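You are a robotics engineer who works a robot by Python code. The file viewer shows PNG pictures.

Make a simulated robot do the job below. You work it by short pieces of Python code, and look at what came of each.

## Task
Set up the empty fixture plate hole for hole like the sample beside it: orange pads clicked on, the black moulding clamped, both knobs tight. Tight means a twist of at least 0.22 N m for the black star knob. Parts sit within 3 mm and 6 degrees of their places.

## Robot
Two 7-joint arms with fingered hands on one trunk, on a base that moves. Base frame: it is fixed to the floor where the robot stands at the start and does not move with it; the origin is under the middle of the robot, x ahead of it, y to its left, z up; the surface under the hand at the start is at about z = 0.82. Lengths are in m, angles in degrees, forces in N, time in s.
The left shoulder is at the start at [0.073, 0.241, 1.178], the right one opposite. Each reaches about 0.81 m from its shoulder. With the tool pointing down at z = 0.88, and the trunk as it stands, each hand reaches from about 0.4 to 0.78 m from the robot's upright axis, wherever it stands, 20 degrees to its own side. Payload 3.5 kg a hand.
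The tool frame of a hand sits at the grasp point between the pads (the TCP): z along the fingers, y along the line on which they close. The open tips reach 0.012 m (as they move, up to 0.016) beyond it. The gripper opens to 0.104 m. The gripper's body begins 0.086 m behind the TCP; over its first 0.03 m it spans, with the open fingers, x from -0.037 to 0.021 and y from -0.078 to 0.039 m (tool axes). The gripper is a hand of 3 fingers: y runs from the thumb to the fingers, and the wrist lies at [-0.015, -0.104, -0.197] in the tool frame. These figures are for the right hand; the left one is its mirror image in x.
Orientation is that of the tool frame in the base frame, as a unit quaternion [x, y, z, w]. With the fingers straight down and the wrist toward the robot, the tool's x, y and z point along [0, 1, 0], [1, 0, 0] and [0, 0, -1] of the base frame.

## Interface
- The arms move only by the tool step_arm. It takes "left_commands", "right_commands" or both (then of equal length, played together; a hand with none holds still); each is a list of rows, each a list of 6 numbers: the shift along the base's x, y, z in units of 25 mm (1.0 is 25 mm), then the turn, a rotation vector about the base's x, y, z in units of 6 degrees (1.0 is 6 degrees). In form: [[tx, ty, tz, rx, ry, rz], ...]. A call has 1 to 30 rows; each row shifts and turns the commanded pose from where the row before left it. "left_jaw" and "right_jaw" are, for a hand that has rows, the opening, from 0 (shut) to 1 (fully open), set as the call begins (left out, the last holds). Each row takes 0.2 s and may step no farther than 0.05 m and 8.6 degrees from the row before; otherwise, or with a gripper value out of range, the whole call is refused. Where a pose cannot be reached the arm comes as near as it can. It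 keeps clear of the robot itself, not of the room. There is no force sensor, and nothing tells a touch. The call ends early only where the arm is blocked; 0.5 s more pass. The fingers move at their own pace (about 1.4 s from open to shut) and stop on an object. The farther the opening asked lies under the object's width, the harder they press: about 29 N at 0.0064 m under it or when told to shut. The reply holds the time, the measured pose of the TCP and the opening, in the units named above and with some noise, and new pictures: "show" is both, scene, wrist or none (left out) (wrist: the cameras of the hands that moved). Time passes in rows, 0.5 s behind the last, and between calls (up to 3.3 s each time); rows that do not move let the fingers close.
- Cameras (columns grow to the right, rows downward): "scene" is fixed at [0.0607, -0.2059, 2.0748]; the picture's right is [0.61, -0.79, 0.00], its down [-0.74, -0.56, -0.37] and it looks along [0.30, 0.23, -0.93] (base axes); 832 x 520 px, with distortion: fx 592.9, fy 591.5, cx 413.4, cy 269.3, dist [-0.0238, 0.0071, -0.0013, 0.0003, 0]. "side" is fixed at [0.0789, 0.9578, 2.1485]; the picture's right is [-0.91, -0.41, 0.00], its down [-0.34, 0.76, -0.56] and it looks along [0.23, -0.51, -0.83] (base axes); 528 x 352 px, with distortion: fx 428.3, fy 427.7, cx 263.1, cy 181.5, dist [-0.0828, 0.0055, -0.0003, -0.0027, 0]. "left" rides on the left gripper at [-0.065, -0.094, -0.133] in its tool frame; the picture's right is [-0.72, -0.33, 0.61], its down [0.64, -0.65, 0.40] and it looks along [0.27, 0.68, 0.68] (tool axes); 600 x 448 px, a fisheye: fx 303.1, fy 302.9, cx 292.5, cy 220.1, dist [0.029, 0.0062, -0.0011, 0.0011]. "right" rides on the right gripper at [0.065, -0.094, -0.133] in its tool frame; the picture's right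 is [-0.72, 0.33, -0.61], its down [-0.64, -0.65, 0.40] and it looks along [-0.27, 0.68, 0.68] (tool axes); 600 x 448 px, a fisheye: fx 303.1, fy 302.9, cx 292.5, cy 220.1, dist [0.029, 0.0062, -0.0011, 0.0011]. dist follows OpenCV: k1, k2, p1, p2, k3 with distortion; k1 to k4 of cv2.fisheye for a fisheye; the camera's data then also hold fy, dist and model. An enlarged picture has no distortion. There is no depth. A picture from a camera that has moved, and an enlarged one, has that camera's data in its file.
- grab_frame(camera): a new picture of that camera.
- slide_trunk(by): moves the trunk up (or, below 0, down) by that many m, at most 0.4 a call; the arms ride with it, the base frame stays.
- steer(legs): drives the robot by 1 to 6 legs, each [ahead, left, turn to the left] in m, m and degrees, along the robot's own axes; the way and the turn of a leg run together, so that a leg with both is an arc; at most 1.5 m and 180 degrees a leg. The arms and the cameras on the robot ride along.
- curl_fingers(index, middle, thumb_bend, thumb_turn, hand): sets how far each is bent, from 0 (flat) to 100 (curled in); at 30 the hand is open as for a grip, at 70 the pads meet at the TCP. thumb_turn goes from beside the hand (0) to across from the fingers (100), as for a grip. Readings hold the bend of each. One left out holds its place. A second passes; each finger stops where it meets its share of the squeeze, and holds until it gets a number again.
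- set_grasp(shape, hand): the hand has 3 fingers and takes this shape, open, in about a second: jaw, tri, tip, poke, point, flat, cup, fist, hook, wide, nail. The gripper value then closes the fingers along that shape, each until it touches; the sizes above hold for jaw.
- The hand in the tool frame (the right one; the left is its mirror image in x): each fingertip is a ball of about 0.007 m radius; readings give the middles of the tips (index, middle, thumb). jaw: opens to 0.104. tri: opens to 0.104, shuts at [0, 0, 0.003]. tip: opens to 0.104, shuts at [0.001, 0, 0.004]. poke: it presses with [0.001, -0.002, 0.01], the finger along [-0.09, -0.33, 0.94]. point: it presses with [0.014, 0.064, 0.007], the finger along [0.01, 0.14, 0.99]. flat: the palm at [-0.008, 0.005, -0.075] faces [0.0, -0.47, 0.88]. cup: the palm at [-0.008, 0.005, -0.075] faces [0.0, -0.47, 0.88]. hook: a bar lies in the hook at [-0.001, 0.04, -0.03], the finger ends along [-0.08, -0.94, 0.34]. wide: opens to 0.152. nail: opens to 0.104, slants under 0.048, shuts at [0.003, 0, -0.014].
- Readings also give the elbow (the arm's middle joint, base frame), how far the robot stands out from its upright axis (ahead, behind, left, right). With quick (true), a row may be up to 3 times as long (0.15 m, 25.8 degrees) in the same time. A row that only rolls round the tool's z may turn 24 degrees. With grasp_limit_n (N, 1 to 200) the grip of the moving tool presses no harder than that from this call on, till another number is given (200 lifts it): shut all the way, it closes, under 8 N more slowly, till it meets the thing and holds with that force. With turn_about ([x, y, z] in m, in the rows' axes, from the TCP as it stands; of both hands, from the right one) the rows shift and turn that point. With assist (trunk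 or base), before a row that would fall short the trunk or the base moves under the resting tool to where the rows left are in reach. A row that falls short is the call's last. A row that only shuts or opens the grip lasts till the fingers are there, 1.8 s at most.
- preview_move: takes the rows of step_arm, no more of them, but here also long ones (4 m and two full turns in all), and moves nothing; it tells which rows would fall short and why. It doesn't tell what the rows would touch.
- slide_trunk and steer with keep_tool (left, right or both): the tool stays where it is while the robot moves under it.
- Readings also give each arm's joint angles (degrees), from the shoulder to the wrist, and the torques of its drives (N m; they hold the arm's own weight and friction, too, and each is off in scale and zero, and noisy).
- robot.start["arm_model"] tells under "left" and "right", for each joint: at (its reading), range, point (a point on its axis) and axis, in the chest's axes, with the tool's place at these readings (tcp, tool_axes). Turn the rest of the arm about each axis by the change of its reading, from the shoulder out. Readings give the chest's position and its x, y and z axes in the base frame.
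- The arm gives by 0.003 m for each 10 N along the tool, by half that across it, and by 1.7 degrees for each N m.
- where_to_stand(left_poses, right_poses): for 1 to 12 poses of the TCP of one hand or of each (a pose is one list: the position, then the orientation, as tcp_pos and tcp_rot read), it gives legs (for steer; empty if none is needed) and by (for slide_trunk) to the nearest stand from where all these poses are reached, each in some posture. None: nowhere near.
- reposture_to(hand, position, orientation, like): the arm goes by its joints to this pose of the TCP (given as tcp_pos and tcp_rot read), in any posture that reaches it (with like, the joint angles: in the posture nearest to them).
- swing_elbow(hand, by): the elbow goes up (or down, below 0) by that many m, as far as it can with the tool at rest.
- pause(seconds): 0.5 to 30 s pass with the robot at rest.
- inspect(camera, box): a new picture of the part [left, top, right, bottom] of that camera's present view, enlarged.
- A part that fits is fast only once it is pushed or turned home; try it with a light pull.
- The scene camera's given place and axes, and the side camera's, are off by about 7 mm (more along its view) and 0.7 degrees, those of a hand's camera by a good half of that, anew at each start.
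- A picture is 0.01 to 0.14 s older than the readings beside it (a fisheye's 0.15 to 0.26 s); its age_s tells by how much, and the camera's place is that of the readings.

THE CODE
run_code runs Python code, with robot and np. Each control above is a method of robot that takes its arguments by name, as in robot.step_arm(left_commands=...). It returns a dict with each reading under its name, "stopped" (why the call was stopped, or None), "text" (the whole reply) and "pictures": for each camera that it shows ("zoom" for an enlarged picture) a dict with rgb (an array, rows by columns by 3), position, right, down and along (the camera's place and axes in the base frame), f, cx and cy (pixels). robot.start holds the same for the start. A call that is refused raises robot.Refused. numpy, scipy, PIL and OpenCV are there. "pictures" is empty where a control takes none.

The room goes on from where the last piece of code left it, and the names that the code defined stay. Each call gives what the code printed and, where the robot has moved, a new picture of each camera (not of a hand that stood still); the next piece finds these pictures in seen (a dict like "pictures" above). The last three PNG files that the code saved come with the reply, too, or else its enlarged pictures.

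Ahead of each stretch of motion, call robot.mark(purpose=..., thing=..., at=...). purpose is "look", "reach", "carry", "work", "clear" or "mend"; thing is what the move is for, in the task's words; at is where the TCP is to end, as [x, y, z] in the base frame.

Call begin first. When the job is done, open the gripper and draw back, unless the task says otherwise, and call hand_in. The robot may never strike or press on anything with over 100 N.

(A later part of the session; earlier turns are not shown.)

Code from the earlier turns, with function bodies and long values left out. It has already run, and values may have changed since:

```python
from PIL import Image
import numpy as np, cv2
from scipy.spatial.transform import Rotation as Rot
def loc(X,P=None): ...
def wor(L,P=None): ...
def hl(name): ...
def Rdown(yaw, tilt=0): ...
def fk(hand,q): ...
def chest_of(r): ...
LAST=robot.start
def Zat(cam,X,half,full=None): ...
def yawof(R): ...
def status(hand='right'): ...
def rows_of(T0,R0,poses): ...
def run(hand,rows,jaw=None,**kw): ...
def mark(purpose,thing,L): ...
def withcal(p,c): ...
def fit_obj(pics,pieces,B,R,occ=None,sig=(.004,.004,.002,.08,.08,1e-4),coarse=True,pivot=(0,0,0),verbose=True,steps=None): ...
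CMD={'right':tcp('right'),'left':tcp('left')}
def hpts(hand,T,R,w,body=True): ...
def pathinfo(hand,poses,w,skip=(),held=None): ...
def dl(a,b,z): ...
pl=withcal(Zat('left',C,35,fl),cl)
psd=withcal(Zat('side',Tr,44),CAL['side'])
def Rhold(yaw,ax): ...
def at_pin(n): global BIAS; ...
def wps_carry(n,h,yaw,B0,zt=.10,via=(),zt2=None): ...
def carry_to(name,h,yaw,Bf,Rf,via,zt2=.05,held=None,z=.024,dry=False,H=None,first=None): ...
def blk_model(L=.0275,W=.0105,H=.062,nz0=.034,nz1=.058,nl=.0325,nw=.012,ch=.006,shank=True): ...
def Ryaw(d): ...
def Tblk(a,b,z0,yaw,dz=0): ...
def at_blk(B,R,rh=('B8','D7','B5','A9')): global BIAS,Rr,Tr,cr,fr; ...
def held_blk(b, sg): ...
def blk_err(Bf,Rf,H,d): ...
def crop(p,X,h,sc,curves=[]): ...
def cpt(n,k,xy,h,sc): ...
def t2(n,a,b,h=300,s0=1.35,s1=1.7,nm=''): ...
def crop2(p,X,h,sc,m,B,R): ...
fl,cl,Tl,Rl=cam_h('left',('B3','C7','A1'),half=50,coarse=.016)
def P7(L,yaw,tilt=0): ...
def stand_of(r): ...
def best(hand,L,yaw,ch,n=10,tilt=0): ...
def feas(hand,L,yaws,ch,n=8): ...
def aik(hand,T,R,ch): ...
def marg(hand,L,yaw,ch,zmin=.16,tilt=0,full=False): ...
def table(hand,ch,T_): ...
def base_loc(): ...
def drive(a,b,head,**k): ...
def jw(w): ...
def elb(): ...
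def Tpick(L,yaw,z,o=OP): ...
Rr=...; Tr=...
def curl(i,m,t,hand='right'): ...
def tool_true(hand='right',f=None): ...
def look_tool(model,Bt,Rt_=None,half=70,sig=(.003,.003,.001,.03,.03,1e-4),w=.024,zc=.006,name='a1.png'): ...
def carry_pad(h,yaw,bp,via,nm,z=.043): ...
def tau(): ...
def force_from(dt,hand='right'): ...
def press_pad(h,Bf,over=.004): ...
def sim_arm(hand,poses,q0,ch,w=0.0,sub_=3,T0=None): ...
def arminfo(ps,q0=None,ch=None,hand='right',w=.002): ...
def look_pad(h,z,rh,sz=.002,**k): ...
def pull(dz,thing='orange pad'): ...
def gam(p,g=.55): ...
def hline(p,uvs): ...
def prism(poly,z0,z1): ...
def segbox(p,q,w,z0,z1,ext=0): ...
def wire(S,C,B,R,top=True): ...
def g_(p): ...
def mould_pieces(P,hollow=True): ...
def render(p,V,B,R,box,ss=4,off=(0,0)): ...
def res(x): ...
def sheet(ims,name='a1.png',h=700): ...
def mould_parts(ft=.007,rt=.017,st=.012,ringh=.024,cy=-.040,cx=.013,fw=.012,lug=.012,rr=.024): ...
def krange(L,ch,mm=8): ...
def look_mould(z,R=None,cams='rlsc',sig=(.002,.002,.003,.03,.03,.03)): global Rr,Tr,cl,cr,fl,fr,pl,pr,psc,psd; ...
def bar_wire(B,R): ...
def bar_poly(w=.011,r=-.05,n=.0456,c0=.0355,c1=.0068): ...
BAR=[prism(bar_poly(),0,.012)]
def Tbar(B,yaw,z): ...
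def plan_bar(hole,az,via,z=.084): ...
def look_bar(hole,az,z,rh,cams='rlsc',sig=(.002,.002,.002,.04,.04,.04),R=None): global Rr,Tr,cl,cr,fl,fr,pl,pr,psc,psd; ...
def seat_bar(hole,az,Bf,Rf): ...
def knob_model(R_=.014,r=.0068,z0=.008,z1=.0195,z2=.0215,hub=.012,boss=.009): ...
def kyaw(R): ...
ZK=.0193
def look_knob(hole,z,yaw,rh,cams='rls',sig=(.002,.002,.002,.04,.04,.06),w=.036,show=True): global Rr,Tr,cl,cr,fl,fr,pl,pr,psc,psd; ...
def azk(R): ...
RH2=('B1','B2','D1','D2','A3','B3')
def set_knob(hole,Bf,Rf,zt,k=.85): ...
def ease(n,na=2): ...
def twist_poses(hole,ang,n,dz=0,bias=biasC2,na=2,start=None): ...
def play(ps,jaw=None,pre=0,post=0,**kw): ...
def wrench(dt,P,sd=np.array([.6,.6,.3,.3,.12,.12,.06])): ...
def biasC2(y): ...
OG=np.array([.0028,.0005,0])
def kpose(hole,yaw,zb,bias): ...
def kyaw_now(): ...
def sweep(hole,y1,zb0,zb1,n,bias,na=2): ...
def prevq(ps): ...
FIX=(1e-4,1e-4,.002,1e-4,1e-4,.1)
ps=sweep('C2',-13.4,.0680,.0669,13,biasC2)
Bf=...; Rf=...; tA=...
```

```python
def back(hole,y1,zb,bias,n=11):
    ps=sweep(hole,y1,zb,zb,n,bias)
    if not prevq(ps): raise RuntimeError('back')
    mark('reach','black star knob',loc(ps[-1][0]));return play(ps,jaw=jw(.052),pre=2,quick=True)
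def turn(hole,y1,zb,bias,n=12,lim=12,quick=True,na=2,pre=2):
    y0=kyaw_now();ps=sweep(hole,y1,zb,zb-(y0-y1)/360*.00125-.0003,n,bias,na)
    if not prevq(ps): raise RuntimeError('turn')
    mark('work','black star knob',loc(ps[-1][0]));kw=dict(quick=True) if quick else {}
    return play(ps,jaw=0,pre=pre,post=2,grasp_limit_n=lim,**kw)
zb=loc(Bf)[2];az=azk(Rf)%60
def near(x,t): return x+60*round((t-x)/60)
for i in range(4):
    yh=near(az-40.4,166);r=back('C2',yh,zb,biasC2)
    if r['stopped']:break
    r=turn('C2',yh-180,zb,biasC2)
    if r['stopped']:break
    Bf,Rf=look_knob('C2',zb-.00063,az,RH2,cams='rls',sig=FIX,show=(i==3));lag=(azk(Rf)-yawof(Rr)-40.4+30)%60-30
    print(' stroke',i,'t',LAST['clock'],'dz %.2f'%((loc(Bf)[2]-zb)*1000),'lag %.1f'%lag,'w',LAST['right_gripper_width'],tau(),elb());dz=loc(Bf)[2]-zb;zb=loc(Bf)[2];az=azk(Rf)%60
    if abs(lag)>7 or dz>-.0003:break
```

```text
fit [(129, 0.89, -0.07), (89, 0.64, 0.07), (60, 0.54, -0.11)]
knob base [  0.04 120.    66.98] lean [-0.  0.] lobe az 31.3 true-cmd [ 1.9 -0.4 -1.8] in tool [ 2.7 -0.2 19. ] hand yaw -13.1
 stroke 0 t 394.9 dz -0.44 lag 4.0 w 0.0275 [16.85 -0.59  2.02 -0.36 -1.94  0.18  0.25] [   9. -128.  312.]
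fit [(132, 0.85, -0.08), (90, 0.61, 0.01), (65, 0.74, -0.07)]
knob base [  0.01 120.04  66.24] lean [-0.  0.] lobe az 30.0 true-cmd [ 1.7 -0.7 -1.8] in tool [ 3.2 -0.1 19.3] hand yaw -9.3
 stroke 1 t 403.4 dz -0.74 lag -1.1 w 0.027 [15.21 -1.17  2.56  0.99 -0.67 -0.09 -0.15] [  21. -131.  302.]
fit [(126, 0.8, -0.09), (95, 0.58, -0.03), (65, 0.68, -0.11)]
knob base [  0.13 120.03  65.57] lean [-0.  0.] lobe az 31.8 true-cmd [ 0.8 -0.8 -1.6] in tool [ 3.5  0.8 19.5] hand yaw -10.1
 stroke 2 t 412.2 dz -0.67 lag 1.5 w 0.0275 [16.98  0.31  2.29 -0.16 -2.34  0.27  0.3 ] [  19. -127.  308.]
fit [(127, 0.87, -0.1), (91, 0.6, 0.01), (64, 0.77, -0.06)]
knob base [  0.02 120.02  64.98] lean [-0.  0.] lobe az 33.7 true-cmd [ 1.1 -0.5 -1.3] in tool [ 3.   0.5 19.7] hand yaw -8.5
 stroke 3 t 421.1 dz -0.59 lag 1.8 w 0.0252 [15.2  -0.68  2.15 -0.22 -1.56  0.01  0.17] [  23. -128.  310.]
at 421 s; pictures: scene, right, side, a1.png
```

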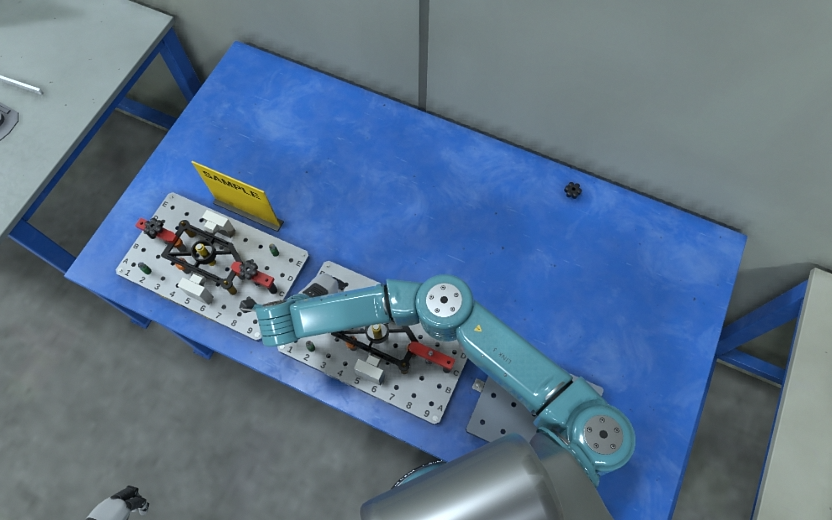

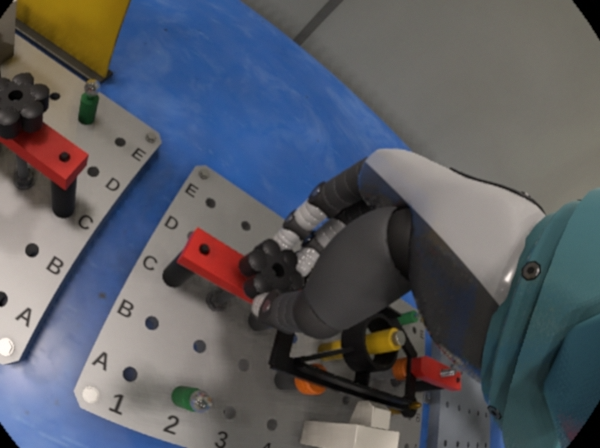

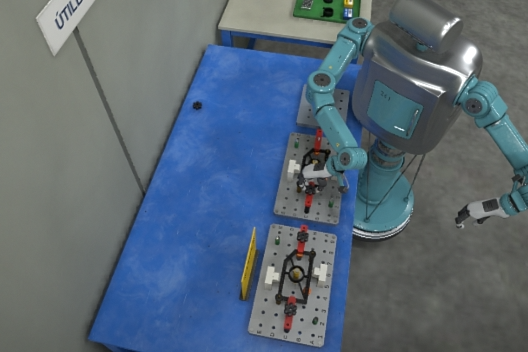

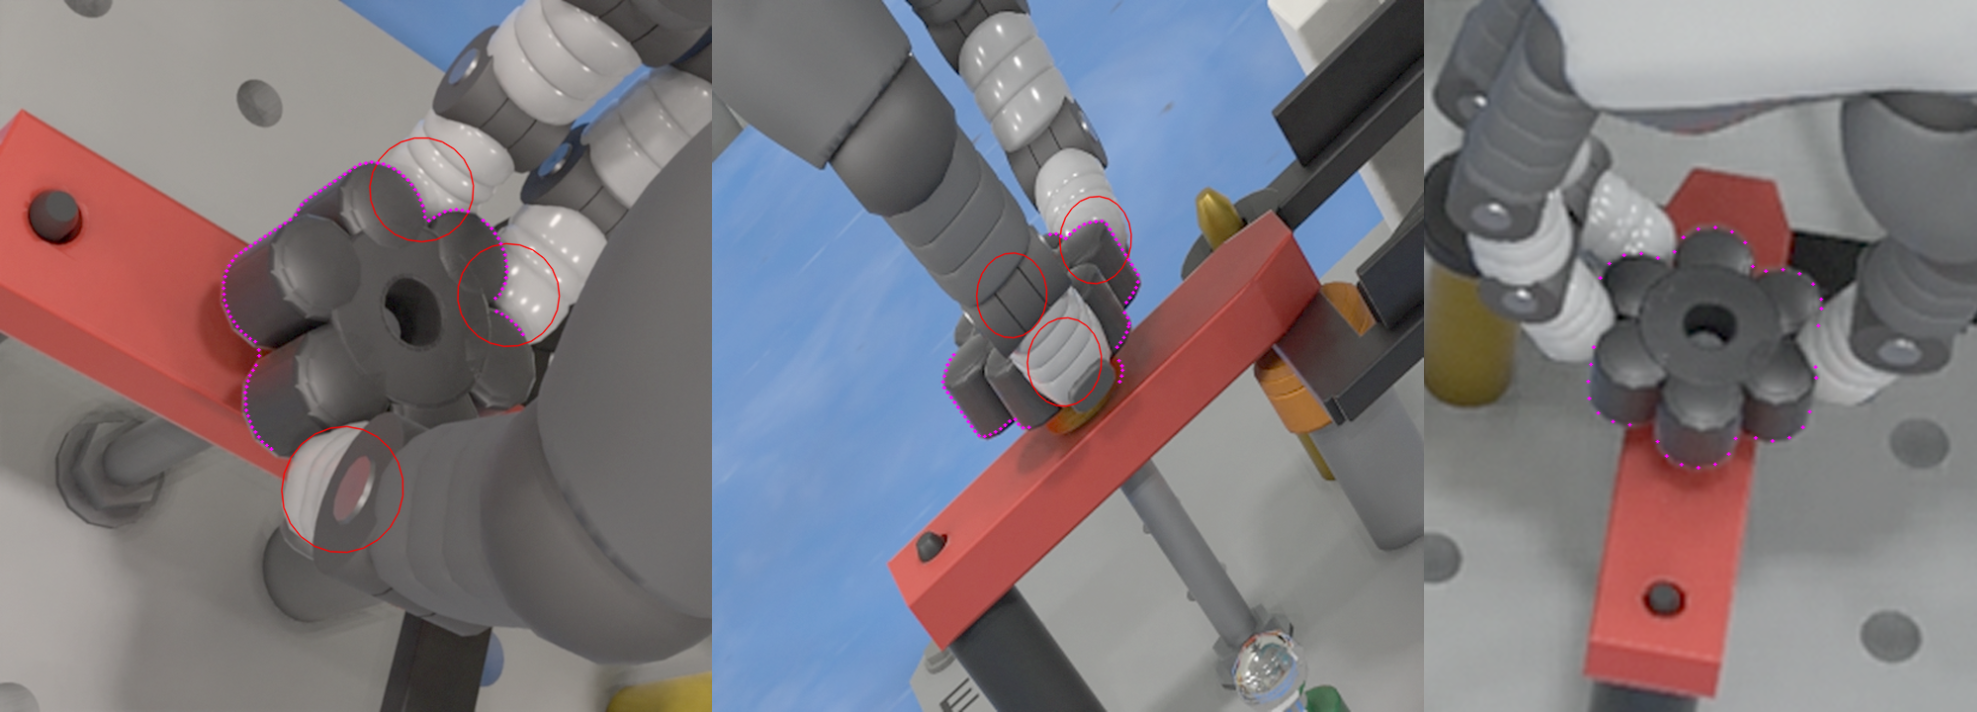

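```python
yh=near(az-40.4,168);print(yh)
ps=sweep('C2',yh,zb,zb,11,biasC2)
if prevq(ps):
    mark('reach','black star knob',loc(ps[-1][0]));play(ps,jaw=jw(.052),pre=2,post=1,quick=True,grasp_limit_n=20);t_open=tau();print(LAST['clock'])
    mark('work','black star knob',loc(ps[-1][0]));curl(63,61,65);wrench(tau()-t_open,wor([0,.12,.08]))
    ps=sweep('C2',yh-180,zb,zb-.0009,13,biasC2)
    if prevq(ps):
        play(ps,post=2,quick=True);status('right')
        Bf,Rf=look_knob('C2',zb-.00063,az,RH2,cams='rls',sig=FIX);lag=(azk(Rf)-yawof(Rr)-40.4+30)%60-30
        print('dz %.2f'%((loc(Bf)[2]-zb)*1000),'lag %.1f'%lag);zb=loc(Bf)[2];az=azk(Rf)%60;tA=tau()
```

```text
173.3149448820302
425.3
right loc [  3.5 124.2  86.7] yaw 173.3 lean [0.21 0.29] w 0.0278 bend [56.0, 60.0, 67.0, 100.0] 
   q [90.7, 4.2, -78.9, 32.6, 113.7, -86.3, -87.4] tau [15.11, -3.13, 1.44, 1.92, 1.08, -0.55, 0.05] 
   tips [[5.3, 23.6, 5.1], [-10.8, 19.1, 5.1], [1.2, -17.9, 5.0]] t 426.6
hand on knob: F [-2.8 -2.6 -2.3] M [-0.01  0.03 -0.06] sd Mz 0.10
right loc [ -3.5 117.1  84.7] yaw -6.5 lean [-0.16  0.03] w 0.028 bend [57.0, 58.0, 60.0, 100.0] 
   q [93.2, -4.5, -92.2, 59.8, 57.4, -109.4, 127.0] tau [16.06, -0.43, 2.11, 0.18, -1.27, -0.39, 0.03] 
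   tips [[6.1, 23.2, 3.9], [-11.0, 22.0, 4.9], [-0.5, -18.5, 2.9]] t 430.0
fit [(127, 0.83, -0.12), (88, 0.59, -0.02), (64, 0.59, -0.07)]
knob base [  0.16 120.02  64.28] lean [-0.  0.] lobe az 32.5 true-cmd [ 0.8  0.  -1.8] in tool [ 2.7  1.2 19.3] hand yaw -6.5
dz -0.70 lag -1.4
at 430 s; pictures: scene, side, a1.png
```

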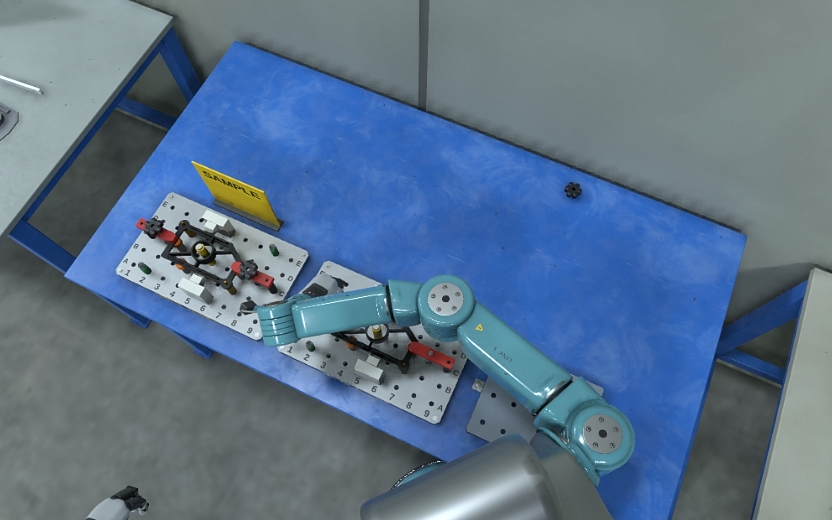

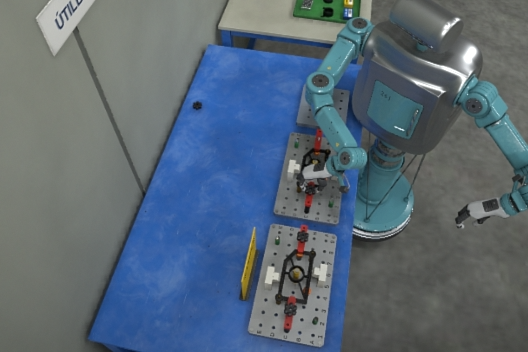

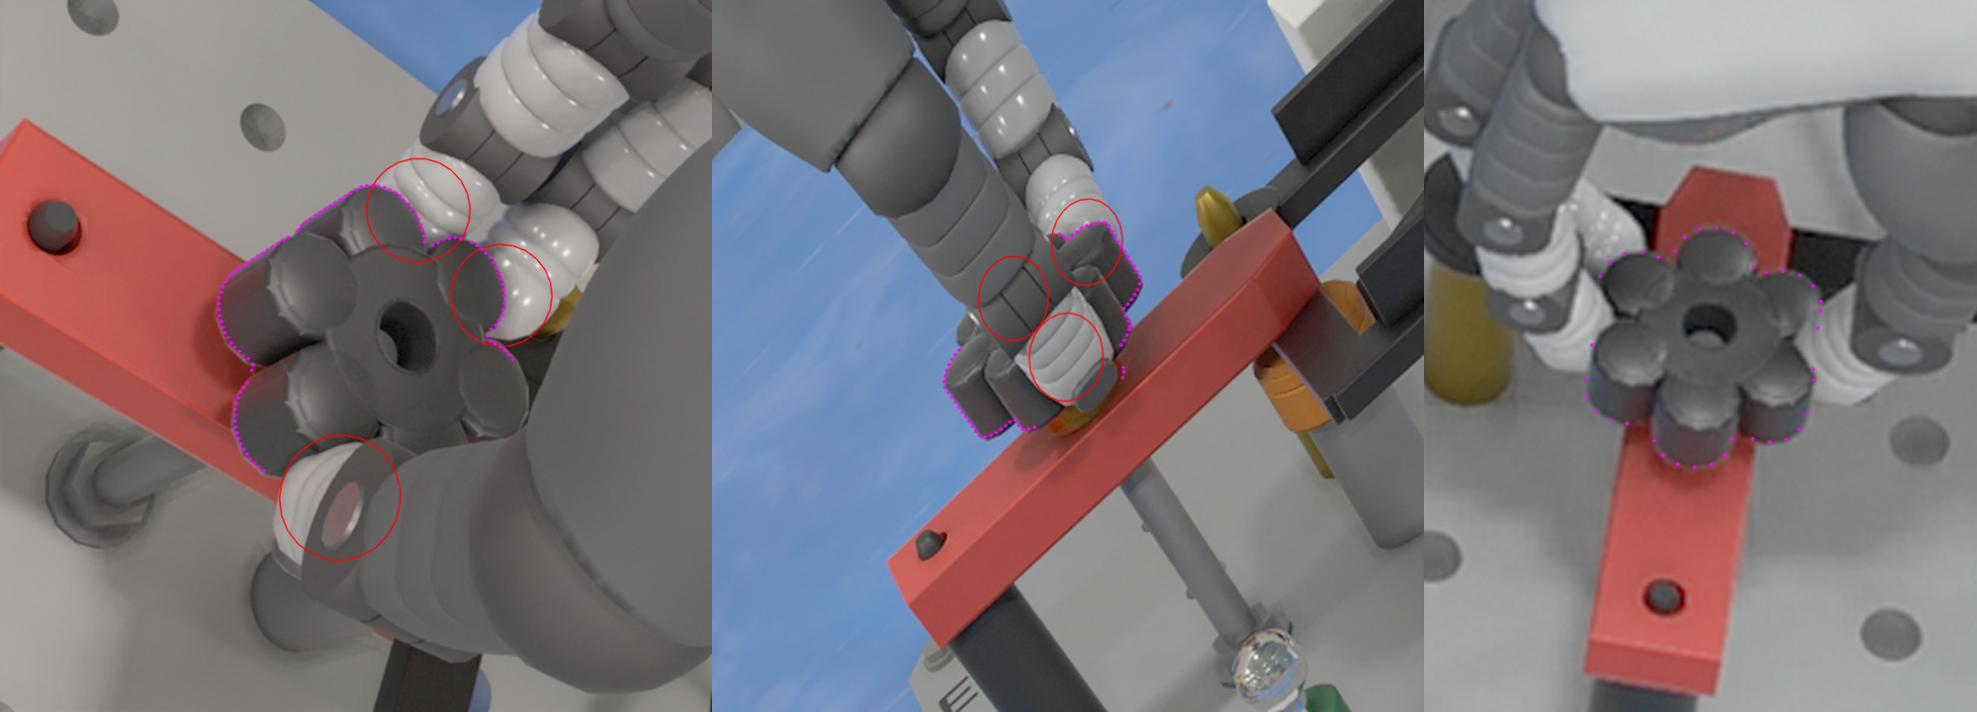

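```python
def lagof(Rf): return (azk(Rf)-yawof(Rr)-39.5+30)%60-30
def step_turn(hole,d,zb,bias,rh,az_prev,cams='rls',expect=.7):
    y=kyaw_now();n=int(np.ceil(d/8.0))+1;ps=sweep(hole,y-d,zb,zb,n,bias,na=1)
    if not prevq(ps): raise RuntimeError
    mark('work','black star knob',loc(ps[-1][0]));play(ps,post=2)
    Bf,Rf=look_knob(hole,zb,az_prev-d*expect,rh,cams=cams,sig=(1e-4,1e-4,.0006,1e-4,1e-4,.2));a=near(azk(Rf),az_prev-d*expect)
    print(' hand %.1f knob turned %.1f of %.0f, lag %.1f'%(kyaw_now(),az_prev-a,d,lagof(Rf)),'tau',tau(),'tips',(np.array(LAST['right_fingertips'])*1000).round(1).tolist());return a,Bf,Rf
yh=near(az-39.5,168);print(yh)
ps=sweep('C2',yh,zb,zb,11,biasC2)
if prevq(ps):
    mark('reach','black star knob',loc(ps[-1][0]));play(ps,jaw=jw(.052),pre=2,post=1,quick=True,grasp_limit_n=26)
    mark('work','black star knob',loc(ps[-1][0]));curl(65,62,66);a=az;LOG=[]
    for i in range(5):
        a0=a;a,Bf,Rf=step_turn('C2',30,.0641,biasC2,RH2,a);LOG.append((kyaw_now(),a,tau(),LAST['right_joint angles']))
        if a0-a<24:break
```

```text
172.98210084284372
right loc [  1.1 123.2  85.5] yaw 172.9 lean [-0.13  0.19] w 0.0273 bend [56.0, 61.0, 67.0, 100.0] 
   q [90.9, 4.1, -80.5, 32.0, 115.4, -85.7, -87.7] tau [14.99, -1.54, 1.7, 1.75, 0.77, -0.68, -0.01] 
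   tips [[6.5, 22.9, 5.8], [-12.6, 18.8, 4.8], [1.2, -18.8, 4.6]] t 434.4
fit [(117, 0.76, -0.07), (93, 0.7, 0.08), (32, 0.3, 0.01)]
knob base [ -0.16 119.97  64.41] lean [ 0. -0.] lobe az 5.2 true-cmd [ 2.4 -0.7 -0.6] in tool [ 4.   2.2 20.6] hand yaw 143.2
 hand 143.0 knob turned 27.3 of 30, lag 2.6 tau [14.15 -3.01  3.02  1.97  1.05  0.43 -0.02] tips [[7.7, 23.8, 5.7], [-10.9, 16.9, 4.7], [-1.2, -18.4, 5.7]]
fit [(117, 0.77, -0.07), (132, 0.52, -0.01), (18, 0.39, 0.25)]
knob base [ -0.07 119.91  64.24] lean [-0. -0.] lobe az 35.9 true-cmd [ 2.  -1.2 -1. ] in tool [ 3.8  1.5 20.4] hand yaw 113.1
 hand 113.0 knob turned 29.3 of 30, lag 3.3 tau [13.45 -3.51  3.9   0.63  0.43  1.13 -0.07] tips [[7.7, 23.8, 5.7], [-10.9, 16.9, 4.7], [-1.2, -18.4, 5.7]]
fit [(122, 0.77, -0.11), (137, 0.54, 0.01), (22, 0.64, 0.04)]
knob base [ -0.21 119.95  64.13] lean [-0. -0.] lobe az 6.1 true-cmd [ 1.3 -1.6 -1. ] in tool [ 3.6  1.6 20.5] hand yaw 82.9
 hand 83.0 knob turned 29.8 of 30, lag 3.7 tau [13.29 -2.37  4.04  0.37 -0.58  0.95 -0.03] tips [[7.7, 23.8, 5.7], [-10.9, 16.9, 4.7], [-1.2, -18.4, 5.7]]
fit [(122, 0.72, -0.11), (116, 0.51, -0.02), (35, 0.58, -0.01)]
knob base [ -0.2  119.92  64.04] lean [-0. -0.] lobe az 36.1 true-cmd [ 0.7 -1.7 -1. ] in tool [ 3.6  1.5 20.4] hand yaw 53.0
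 hand 53.0 knob turned 30.0 of 30, lag 3.7 tau [13.16 -0.7   3.39  0.04 -1.15  0.44 -0.07] tips [[7.7, 23.8, 5.7], [-10.9, 16.9, 4.7], [-1.4, -17.4, 5.6]]
fit [(127, 0.87, -0.09), (95, 0.62, 0.02), (57, 0.63, 0.08)]
knob base [ -0.14 120.    64.07] lean [-0.  0.] lobe az 5.5 true-cmd [ 0.7 -1.3 -2.2] in tool [ 3.6  1.  19.3] hand yaw 23.4
 hand 23.0 knob turned 30.6 of 30, lag 2.7 tau [15.39  0.39  3.29 -0.17 -1.23 -0.16 -0.08] tips [[8.1, 21.8, 5.3], [-12.1, 15.2, 3.9], [-1.3, -20.0, 5.2]]
at 442 s; pictures: scene, right, side, a1.png
```

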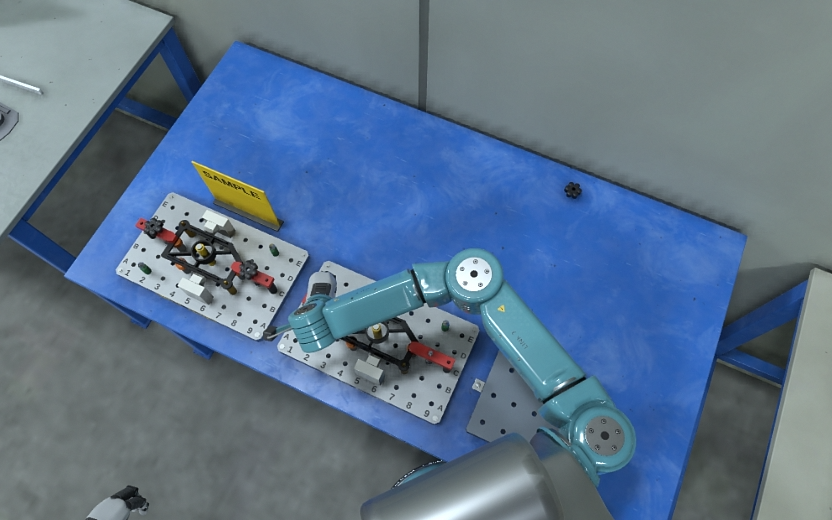

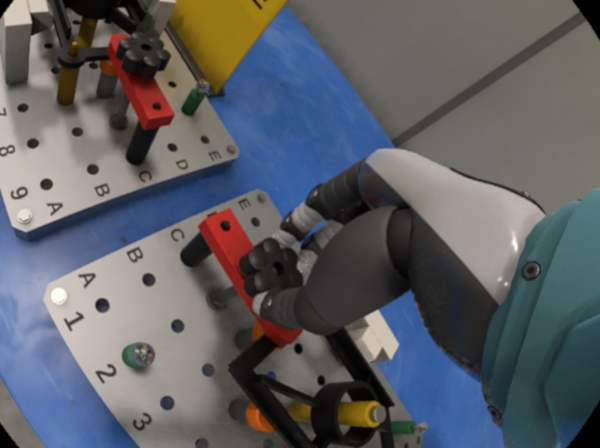

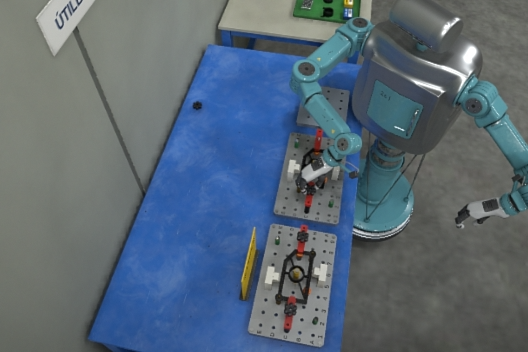

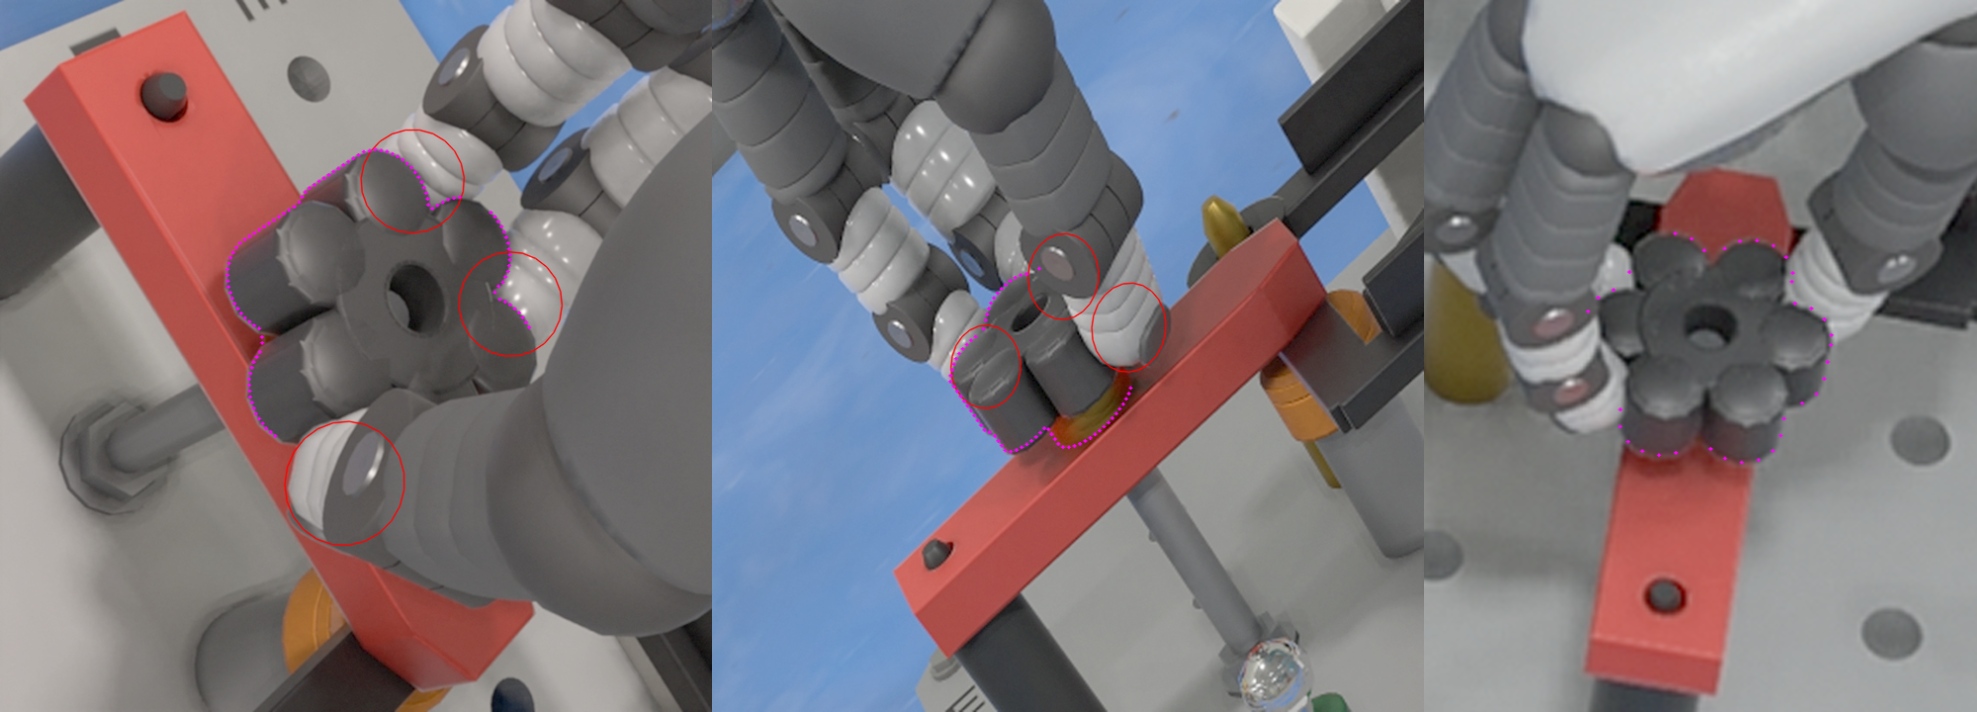

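```python
a0=a;a,Bf,Rf=step_turn('C2',33,.0639,biasC2,RH2,a);LOG.append((kyaw_now(),a,tau(),LAST['right_joint angles']))
pz=withcal(Zat('left',wor([0,.12,.064]),9,fl),cl);Image.fromarray(cv2.resize(gam(pz,.7),None,fx=1.6,fy=1.6,interpolation=cv2.INTER_CUBIC)).save('a2.png')
```

```text
fit [(119, 0.78, -0.11), (96, 0.58, -0.04), (66, 0.72, -0.06)]
knob base [ -0.03 120.05  63.78] lean [-0.  0.] lobe az 34.3 true-cmd [-0.9 -0.  -1.2] in tool [ 3.1  2.6 20.2] hand yaw -9.5
 hand -10.0 knob turned 31.3 of 33, lag 4.3 tau [14.6   0.78  1.3  -0.58 -1.34 -0.67  0.  ] tips [[8.1, 23.9, 6.2], [-11.6, 16.7, 4.7], [-1.7, -18.0, 4.9]]
at 444 s; pictures: scene, right, side, a1.png, a2.png
```

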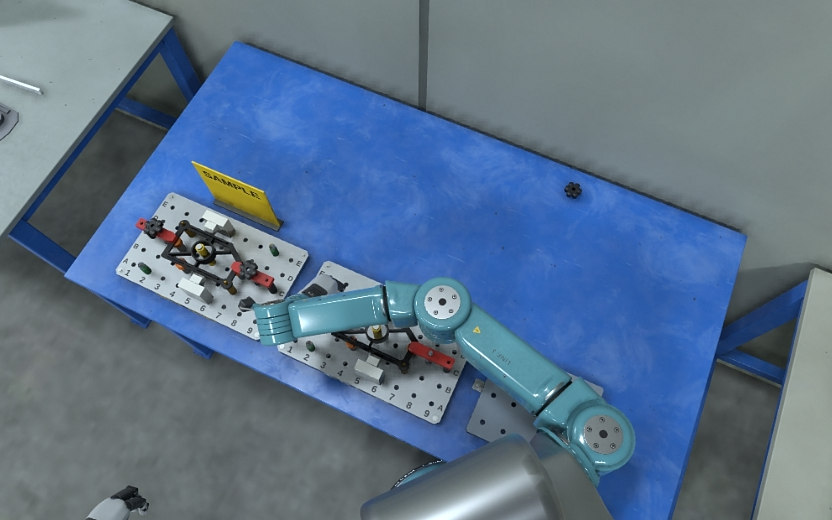

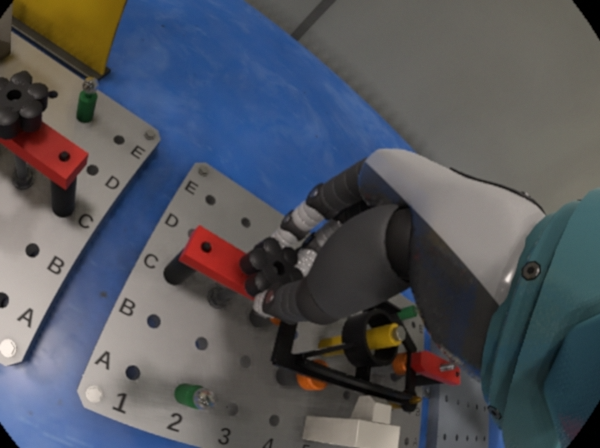

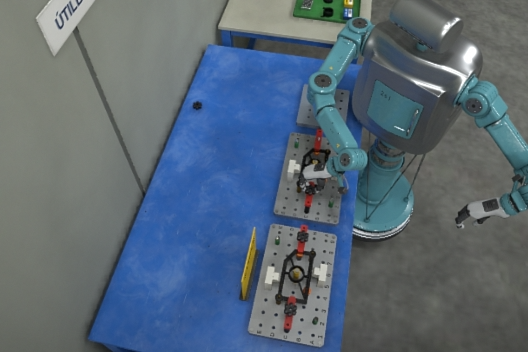

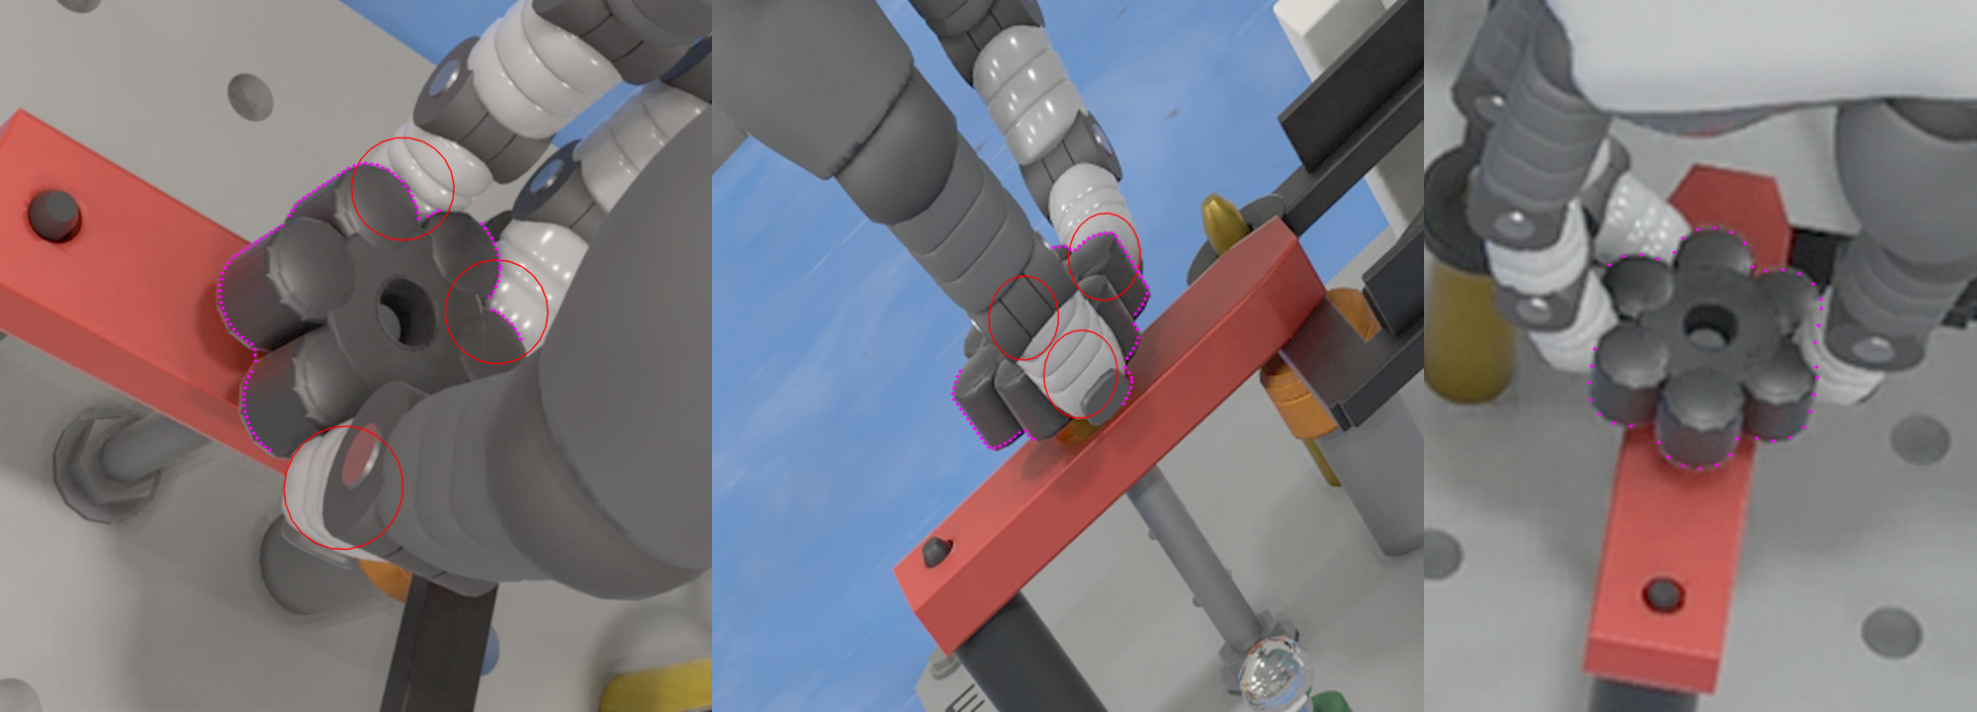

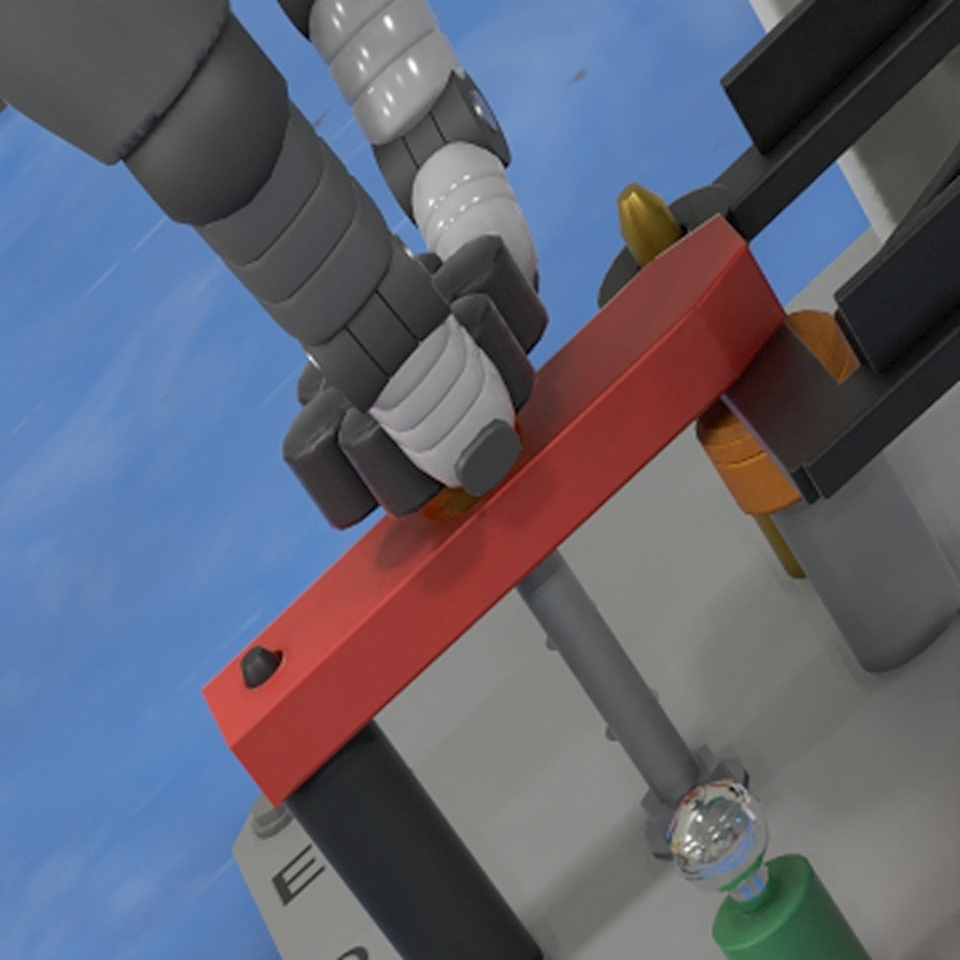

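```python
print([k for k in robot.grab_frame(camera='side')])
tA=tau();mark('reach','black star knob',loc(CMD['right'][0]));run('right',[[0.]*6]*2,jw(.052));status('right');wrench(tA-tau(),wor([0,.12,.08]))
Bf,Rf=look_knob('C2',.0638,a,RH2,cams='rls',sig=(1e-4,1e-4,.001,1e-4,1e-4,.1),w=.052)
Bb,Rb,_=fit_obj([pl,psd],BAR,wor([0,.12,.052]),Ryaw(-90),(np.r_[hpts('right',Tr,Rr,.052,False)[0],[wor([0,.12,.076])]],np.r_[hpts('right',Tr,Rr,.052,False)[1],.023]),sig=(.001,.001,.001,.02,.02,.02),coarse=False);print('bar',loc(Bb)*1000,np.degrees((Ryaw(-90).inv()*Rb).as_rotvec()))
```

```text
['stopped', 'text', 'taken', 'pictures']
right loc [ -1.7 115.4  84.3] yaw -9.9 lean [0.1  0.06] w 0.019 bend [54.0, 59.0, 65.0, 100.0] 
   q [93.9, -5.8, -93.7, 57.0, 59.7, -109.4, 129.3] tau [14.46, -1.3, 2.18, 0.06, -0.79, -0.34, -0.13] 
   tips [[8.4, 26.5, 4.5], [-12.4, 20.5, 3.9], [-3.0, -22.1, 4.7]] t 445.0
hand on knob: F [ 3.3 -0.1 -0.8] M [ 0.05 -0.05 -0.04] sd Mz 0.10
fit [(149, 0.78, -0.07), (85, 0.52, -0.02), (72, 0.77, -0.03)]
knob base [ -0.12 120.03  63.75] lean [-0.  0.] lobe az 34.2 true-cmd [ 1.4 -0.5 -2. ] in tool [ 3.1  0.  19.5] hand yaw -9.8
fit [(279, 0.72, -0.03), (71, 0.93, 0.03)]
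bar [ -0.2524 119.4747  52.0698] [-0.1165  0.02   -0.308 ]
at 445 s; pictures: scene, right, side, a1.png
```

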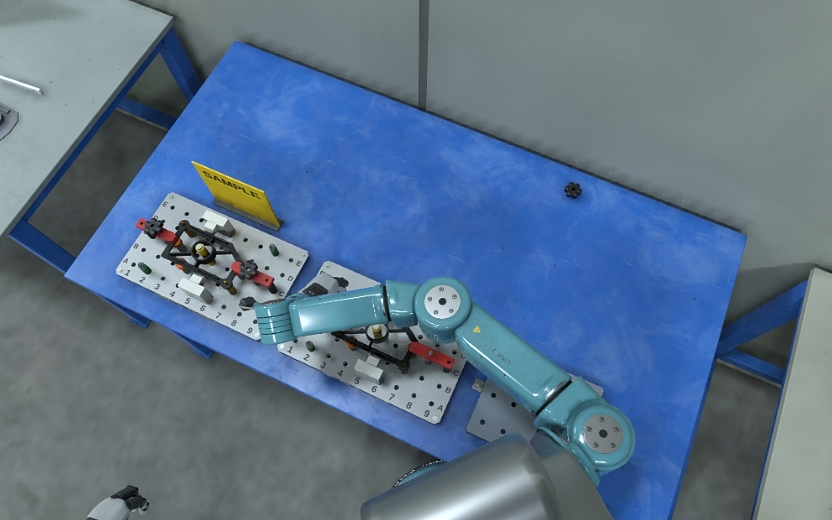

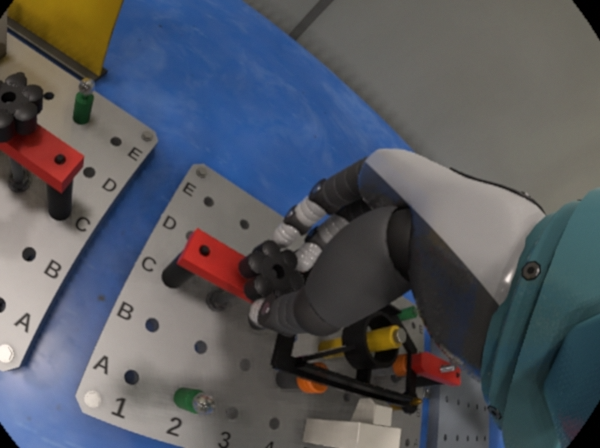

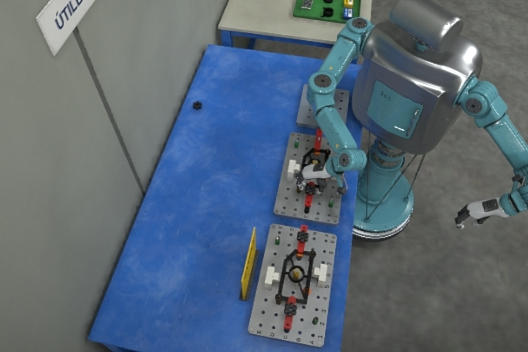

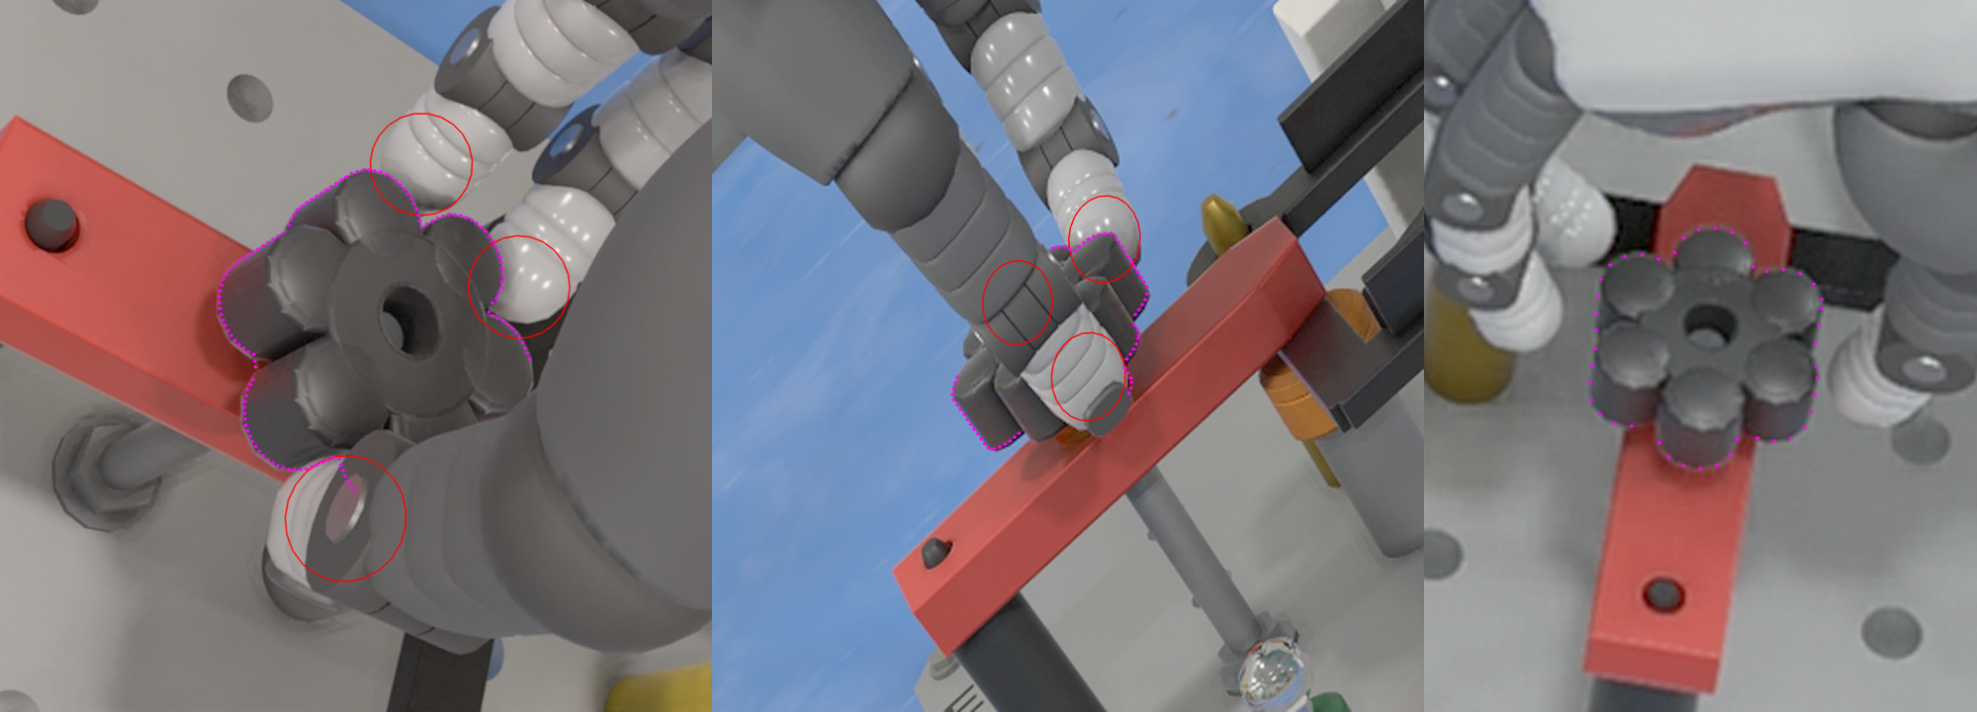

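```python
a=azk(Rf)%60;zb=.0637;yh=near(a-41,168);print(yh)
ps=sweep('C2',yh,zb,zb,11,biasC2)
if prevq(ps):
    mark('reach','black star knob',loc(ps[-1][0]));play(ps,pre=1,post=1,quick=True)
    mark('work','black star knob',loc(ps[-1][0]));curl(65,62,66)
    for i in range(4):
        a0=a;a,Bf,Rf=step_turn('C2',30 if i==0 else 40,.0635,biasC2,RH2,a);LOG.append((kyaw_now(),a,tau(),LAST['right_joint angles']))
        if lagof(Rf)>7:break
```

```text
173.23560056541575
right loc [  3.5 122.7  85.3] yaw 173.1 lean [-0.09 -0.07] w 0.027 bend [55.0, 59.0, 68.0, 100.0] 
   q [90.6, 3.7, -78.9, 31.2, 113.9, -86.7, -87.9] tau [14.16, -2.49, 1.73, 1.99, 1.15, -0.75, 0.04] 
   tips [[8.3, 23.2, 5.7], [-11.2, 20.3, 4.8], [-0.1, -18.0, 4.8]] t 449.7
fit [(112, 0.72, -0.0), (93, 0.48, -0.04), (32, 0.51, 0.05)]
knob base [ -0.   119.94  63.57] lean [-0. -0.] lobe az 7.3 true-cmd [ 2.8 -1.1 -0.1] in tool [ 3.7  2.7 21.4] hand yaw 143.4
 hand 143.2 knob turned 26.9 of 30, lag 4.4 tau [12.87 -3.27  3.23  1.34  0.95  0.64 -0.15] tips [[8.3, 23.2, 5.7], [-11.2, 20.3, 4.8], [-2.4, -16.4, 4.5]]
fit [(118, 0.78, -0.09), (131, 0.48, -0.1), (3, 0.0, -0.87)]
knob base [ -0.09 119.98  63.47] lean [-0. -0.] lobe az 32.7 true-cmd [ 1.  -0.3 -1.2] in tool [ 3.2  0.5 20.3] hand yaw 103.6
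 hand 103.2 knob turned 34.6 of 40, lag 9.6 tau [14.84  0.04  3.98  0.12 -0.38  0.37 -0.15] tips [[9.2, 22.0, 6.0], [-11.9, 17.4, 4.4], [-2.9, -18.3, 3.0]]
at 453 s; pictures: scene, right, side, a1.png
```

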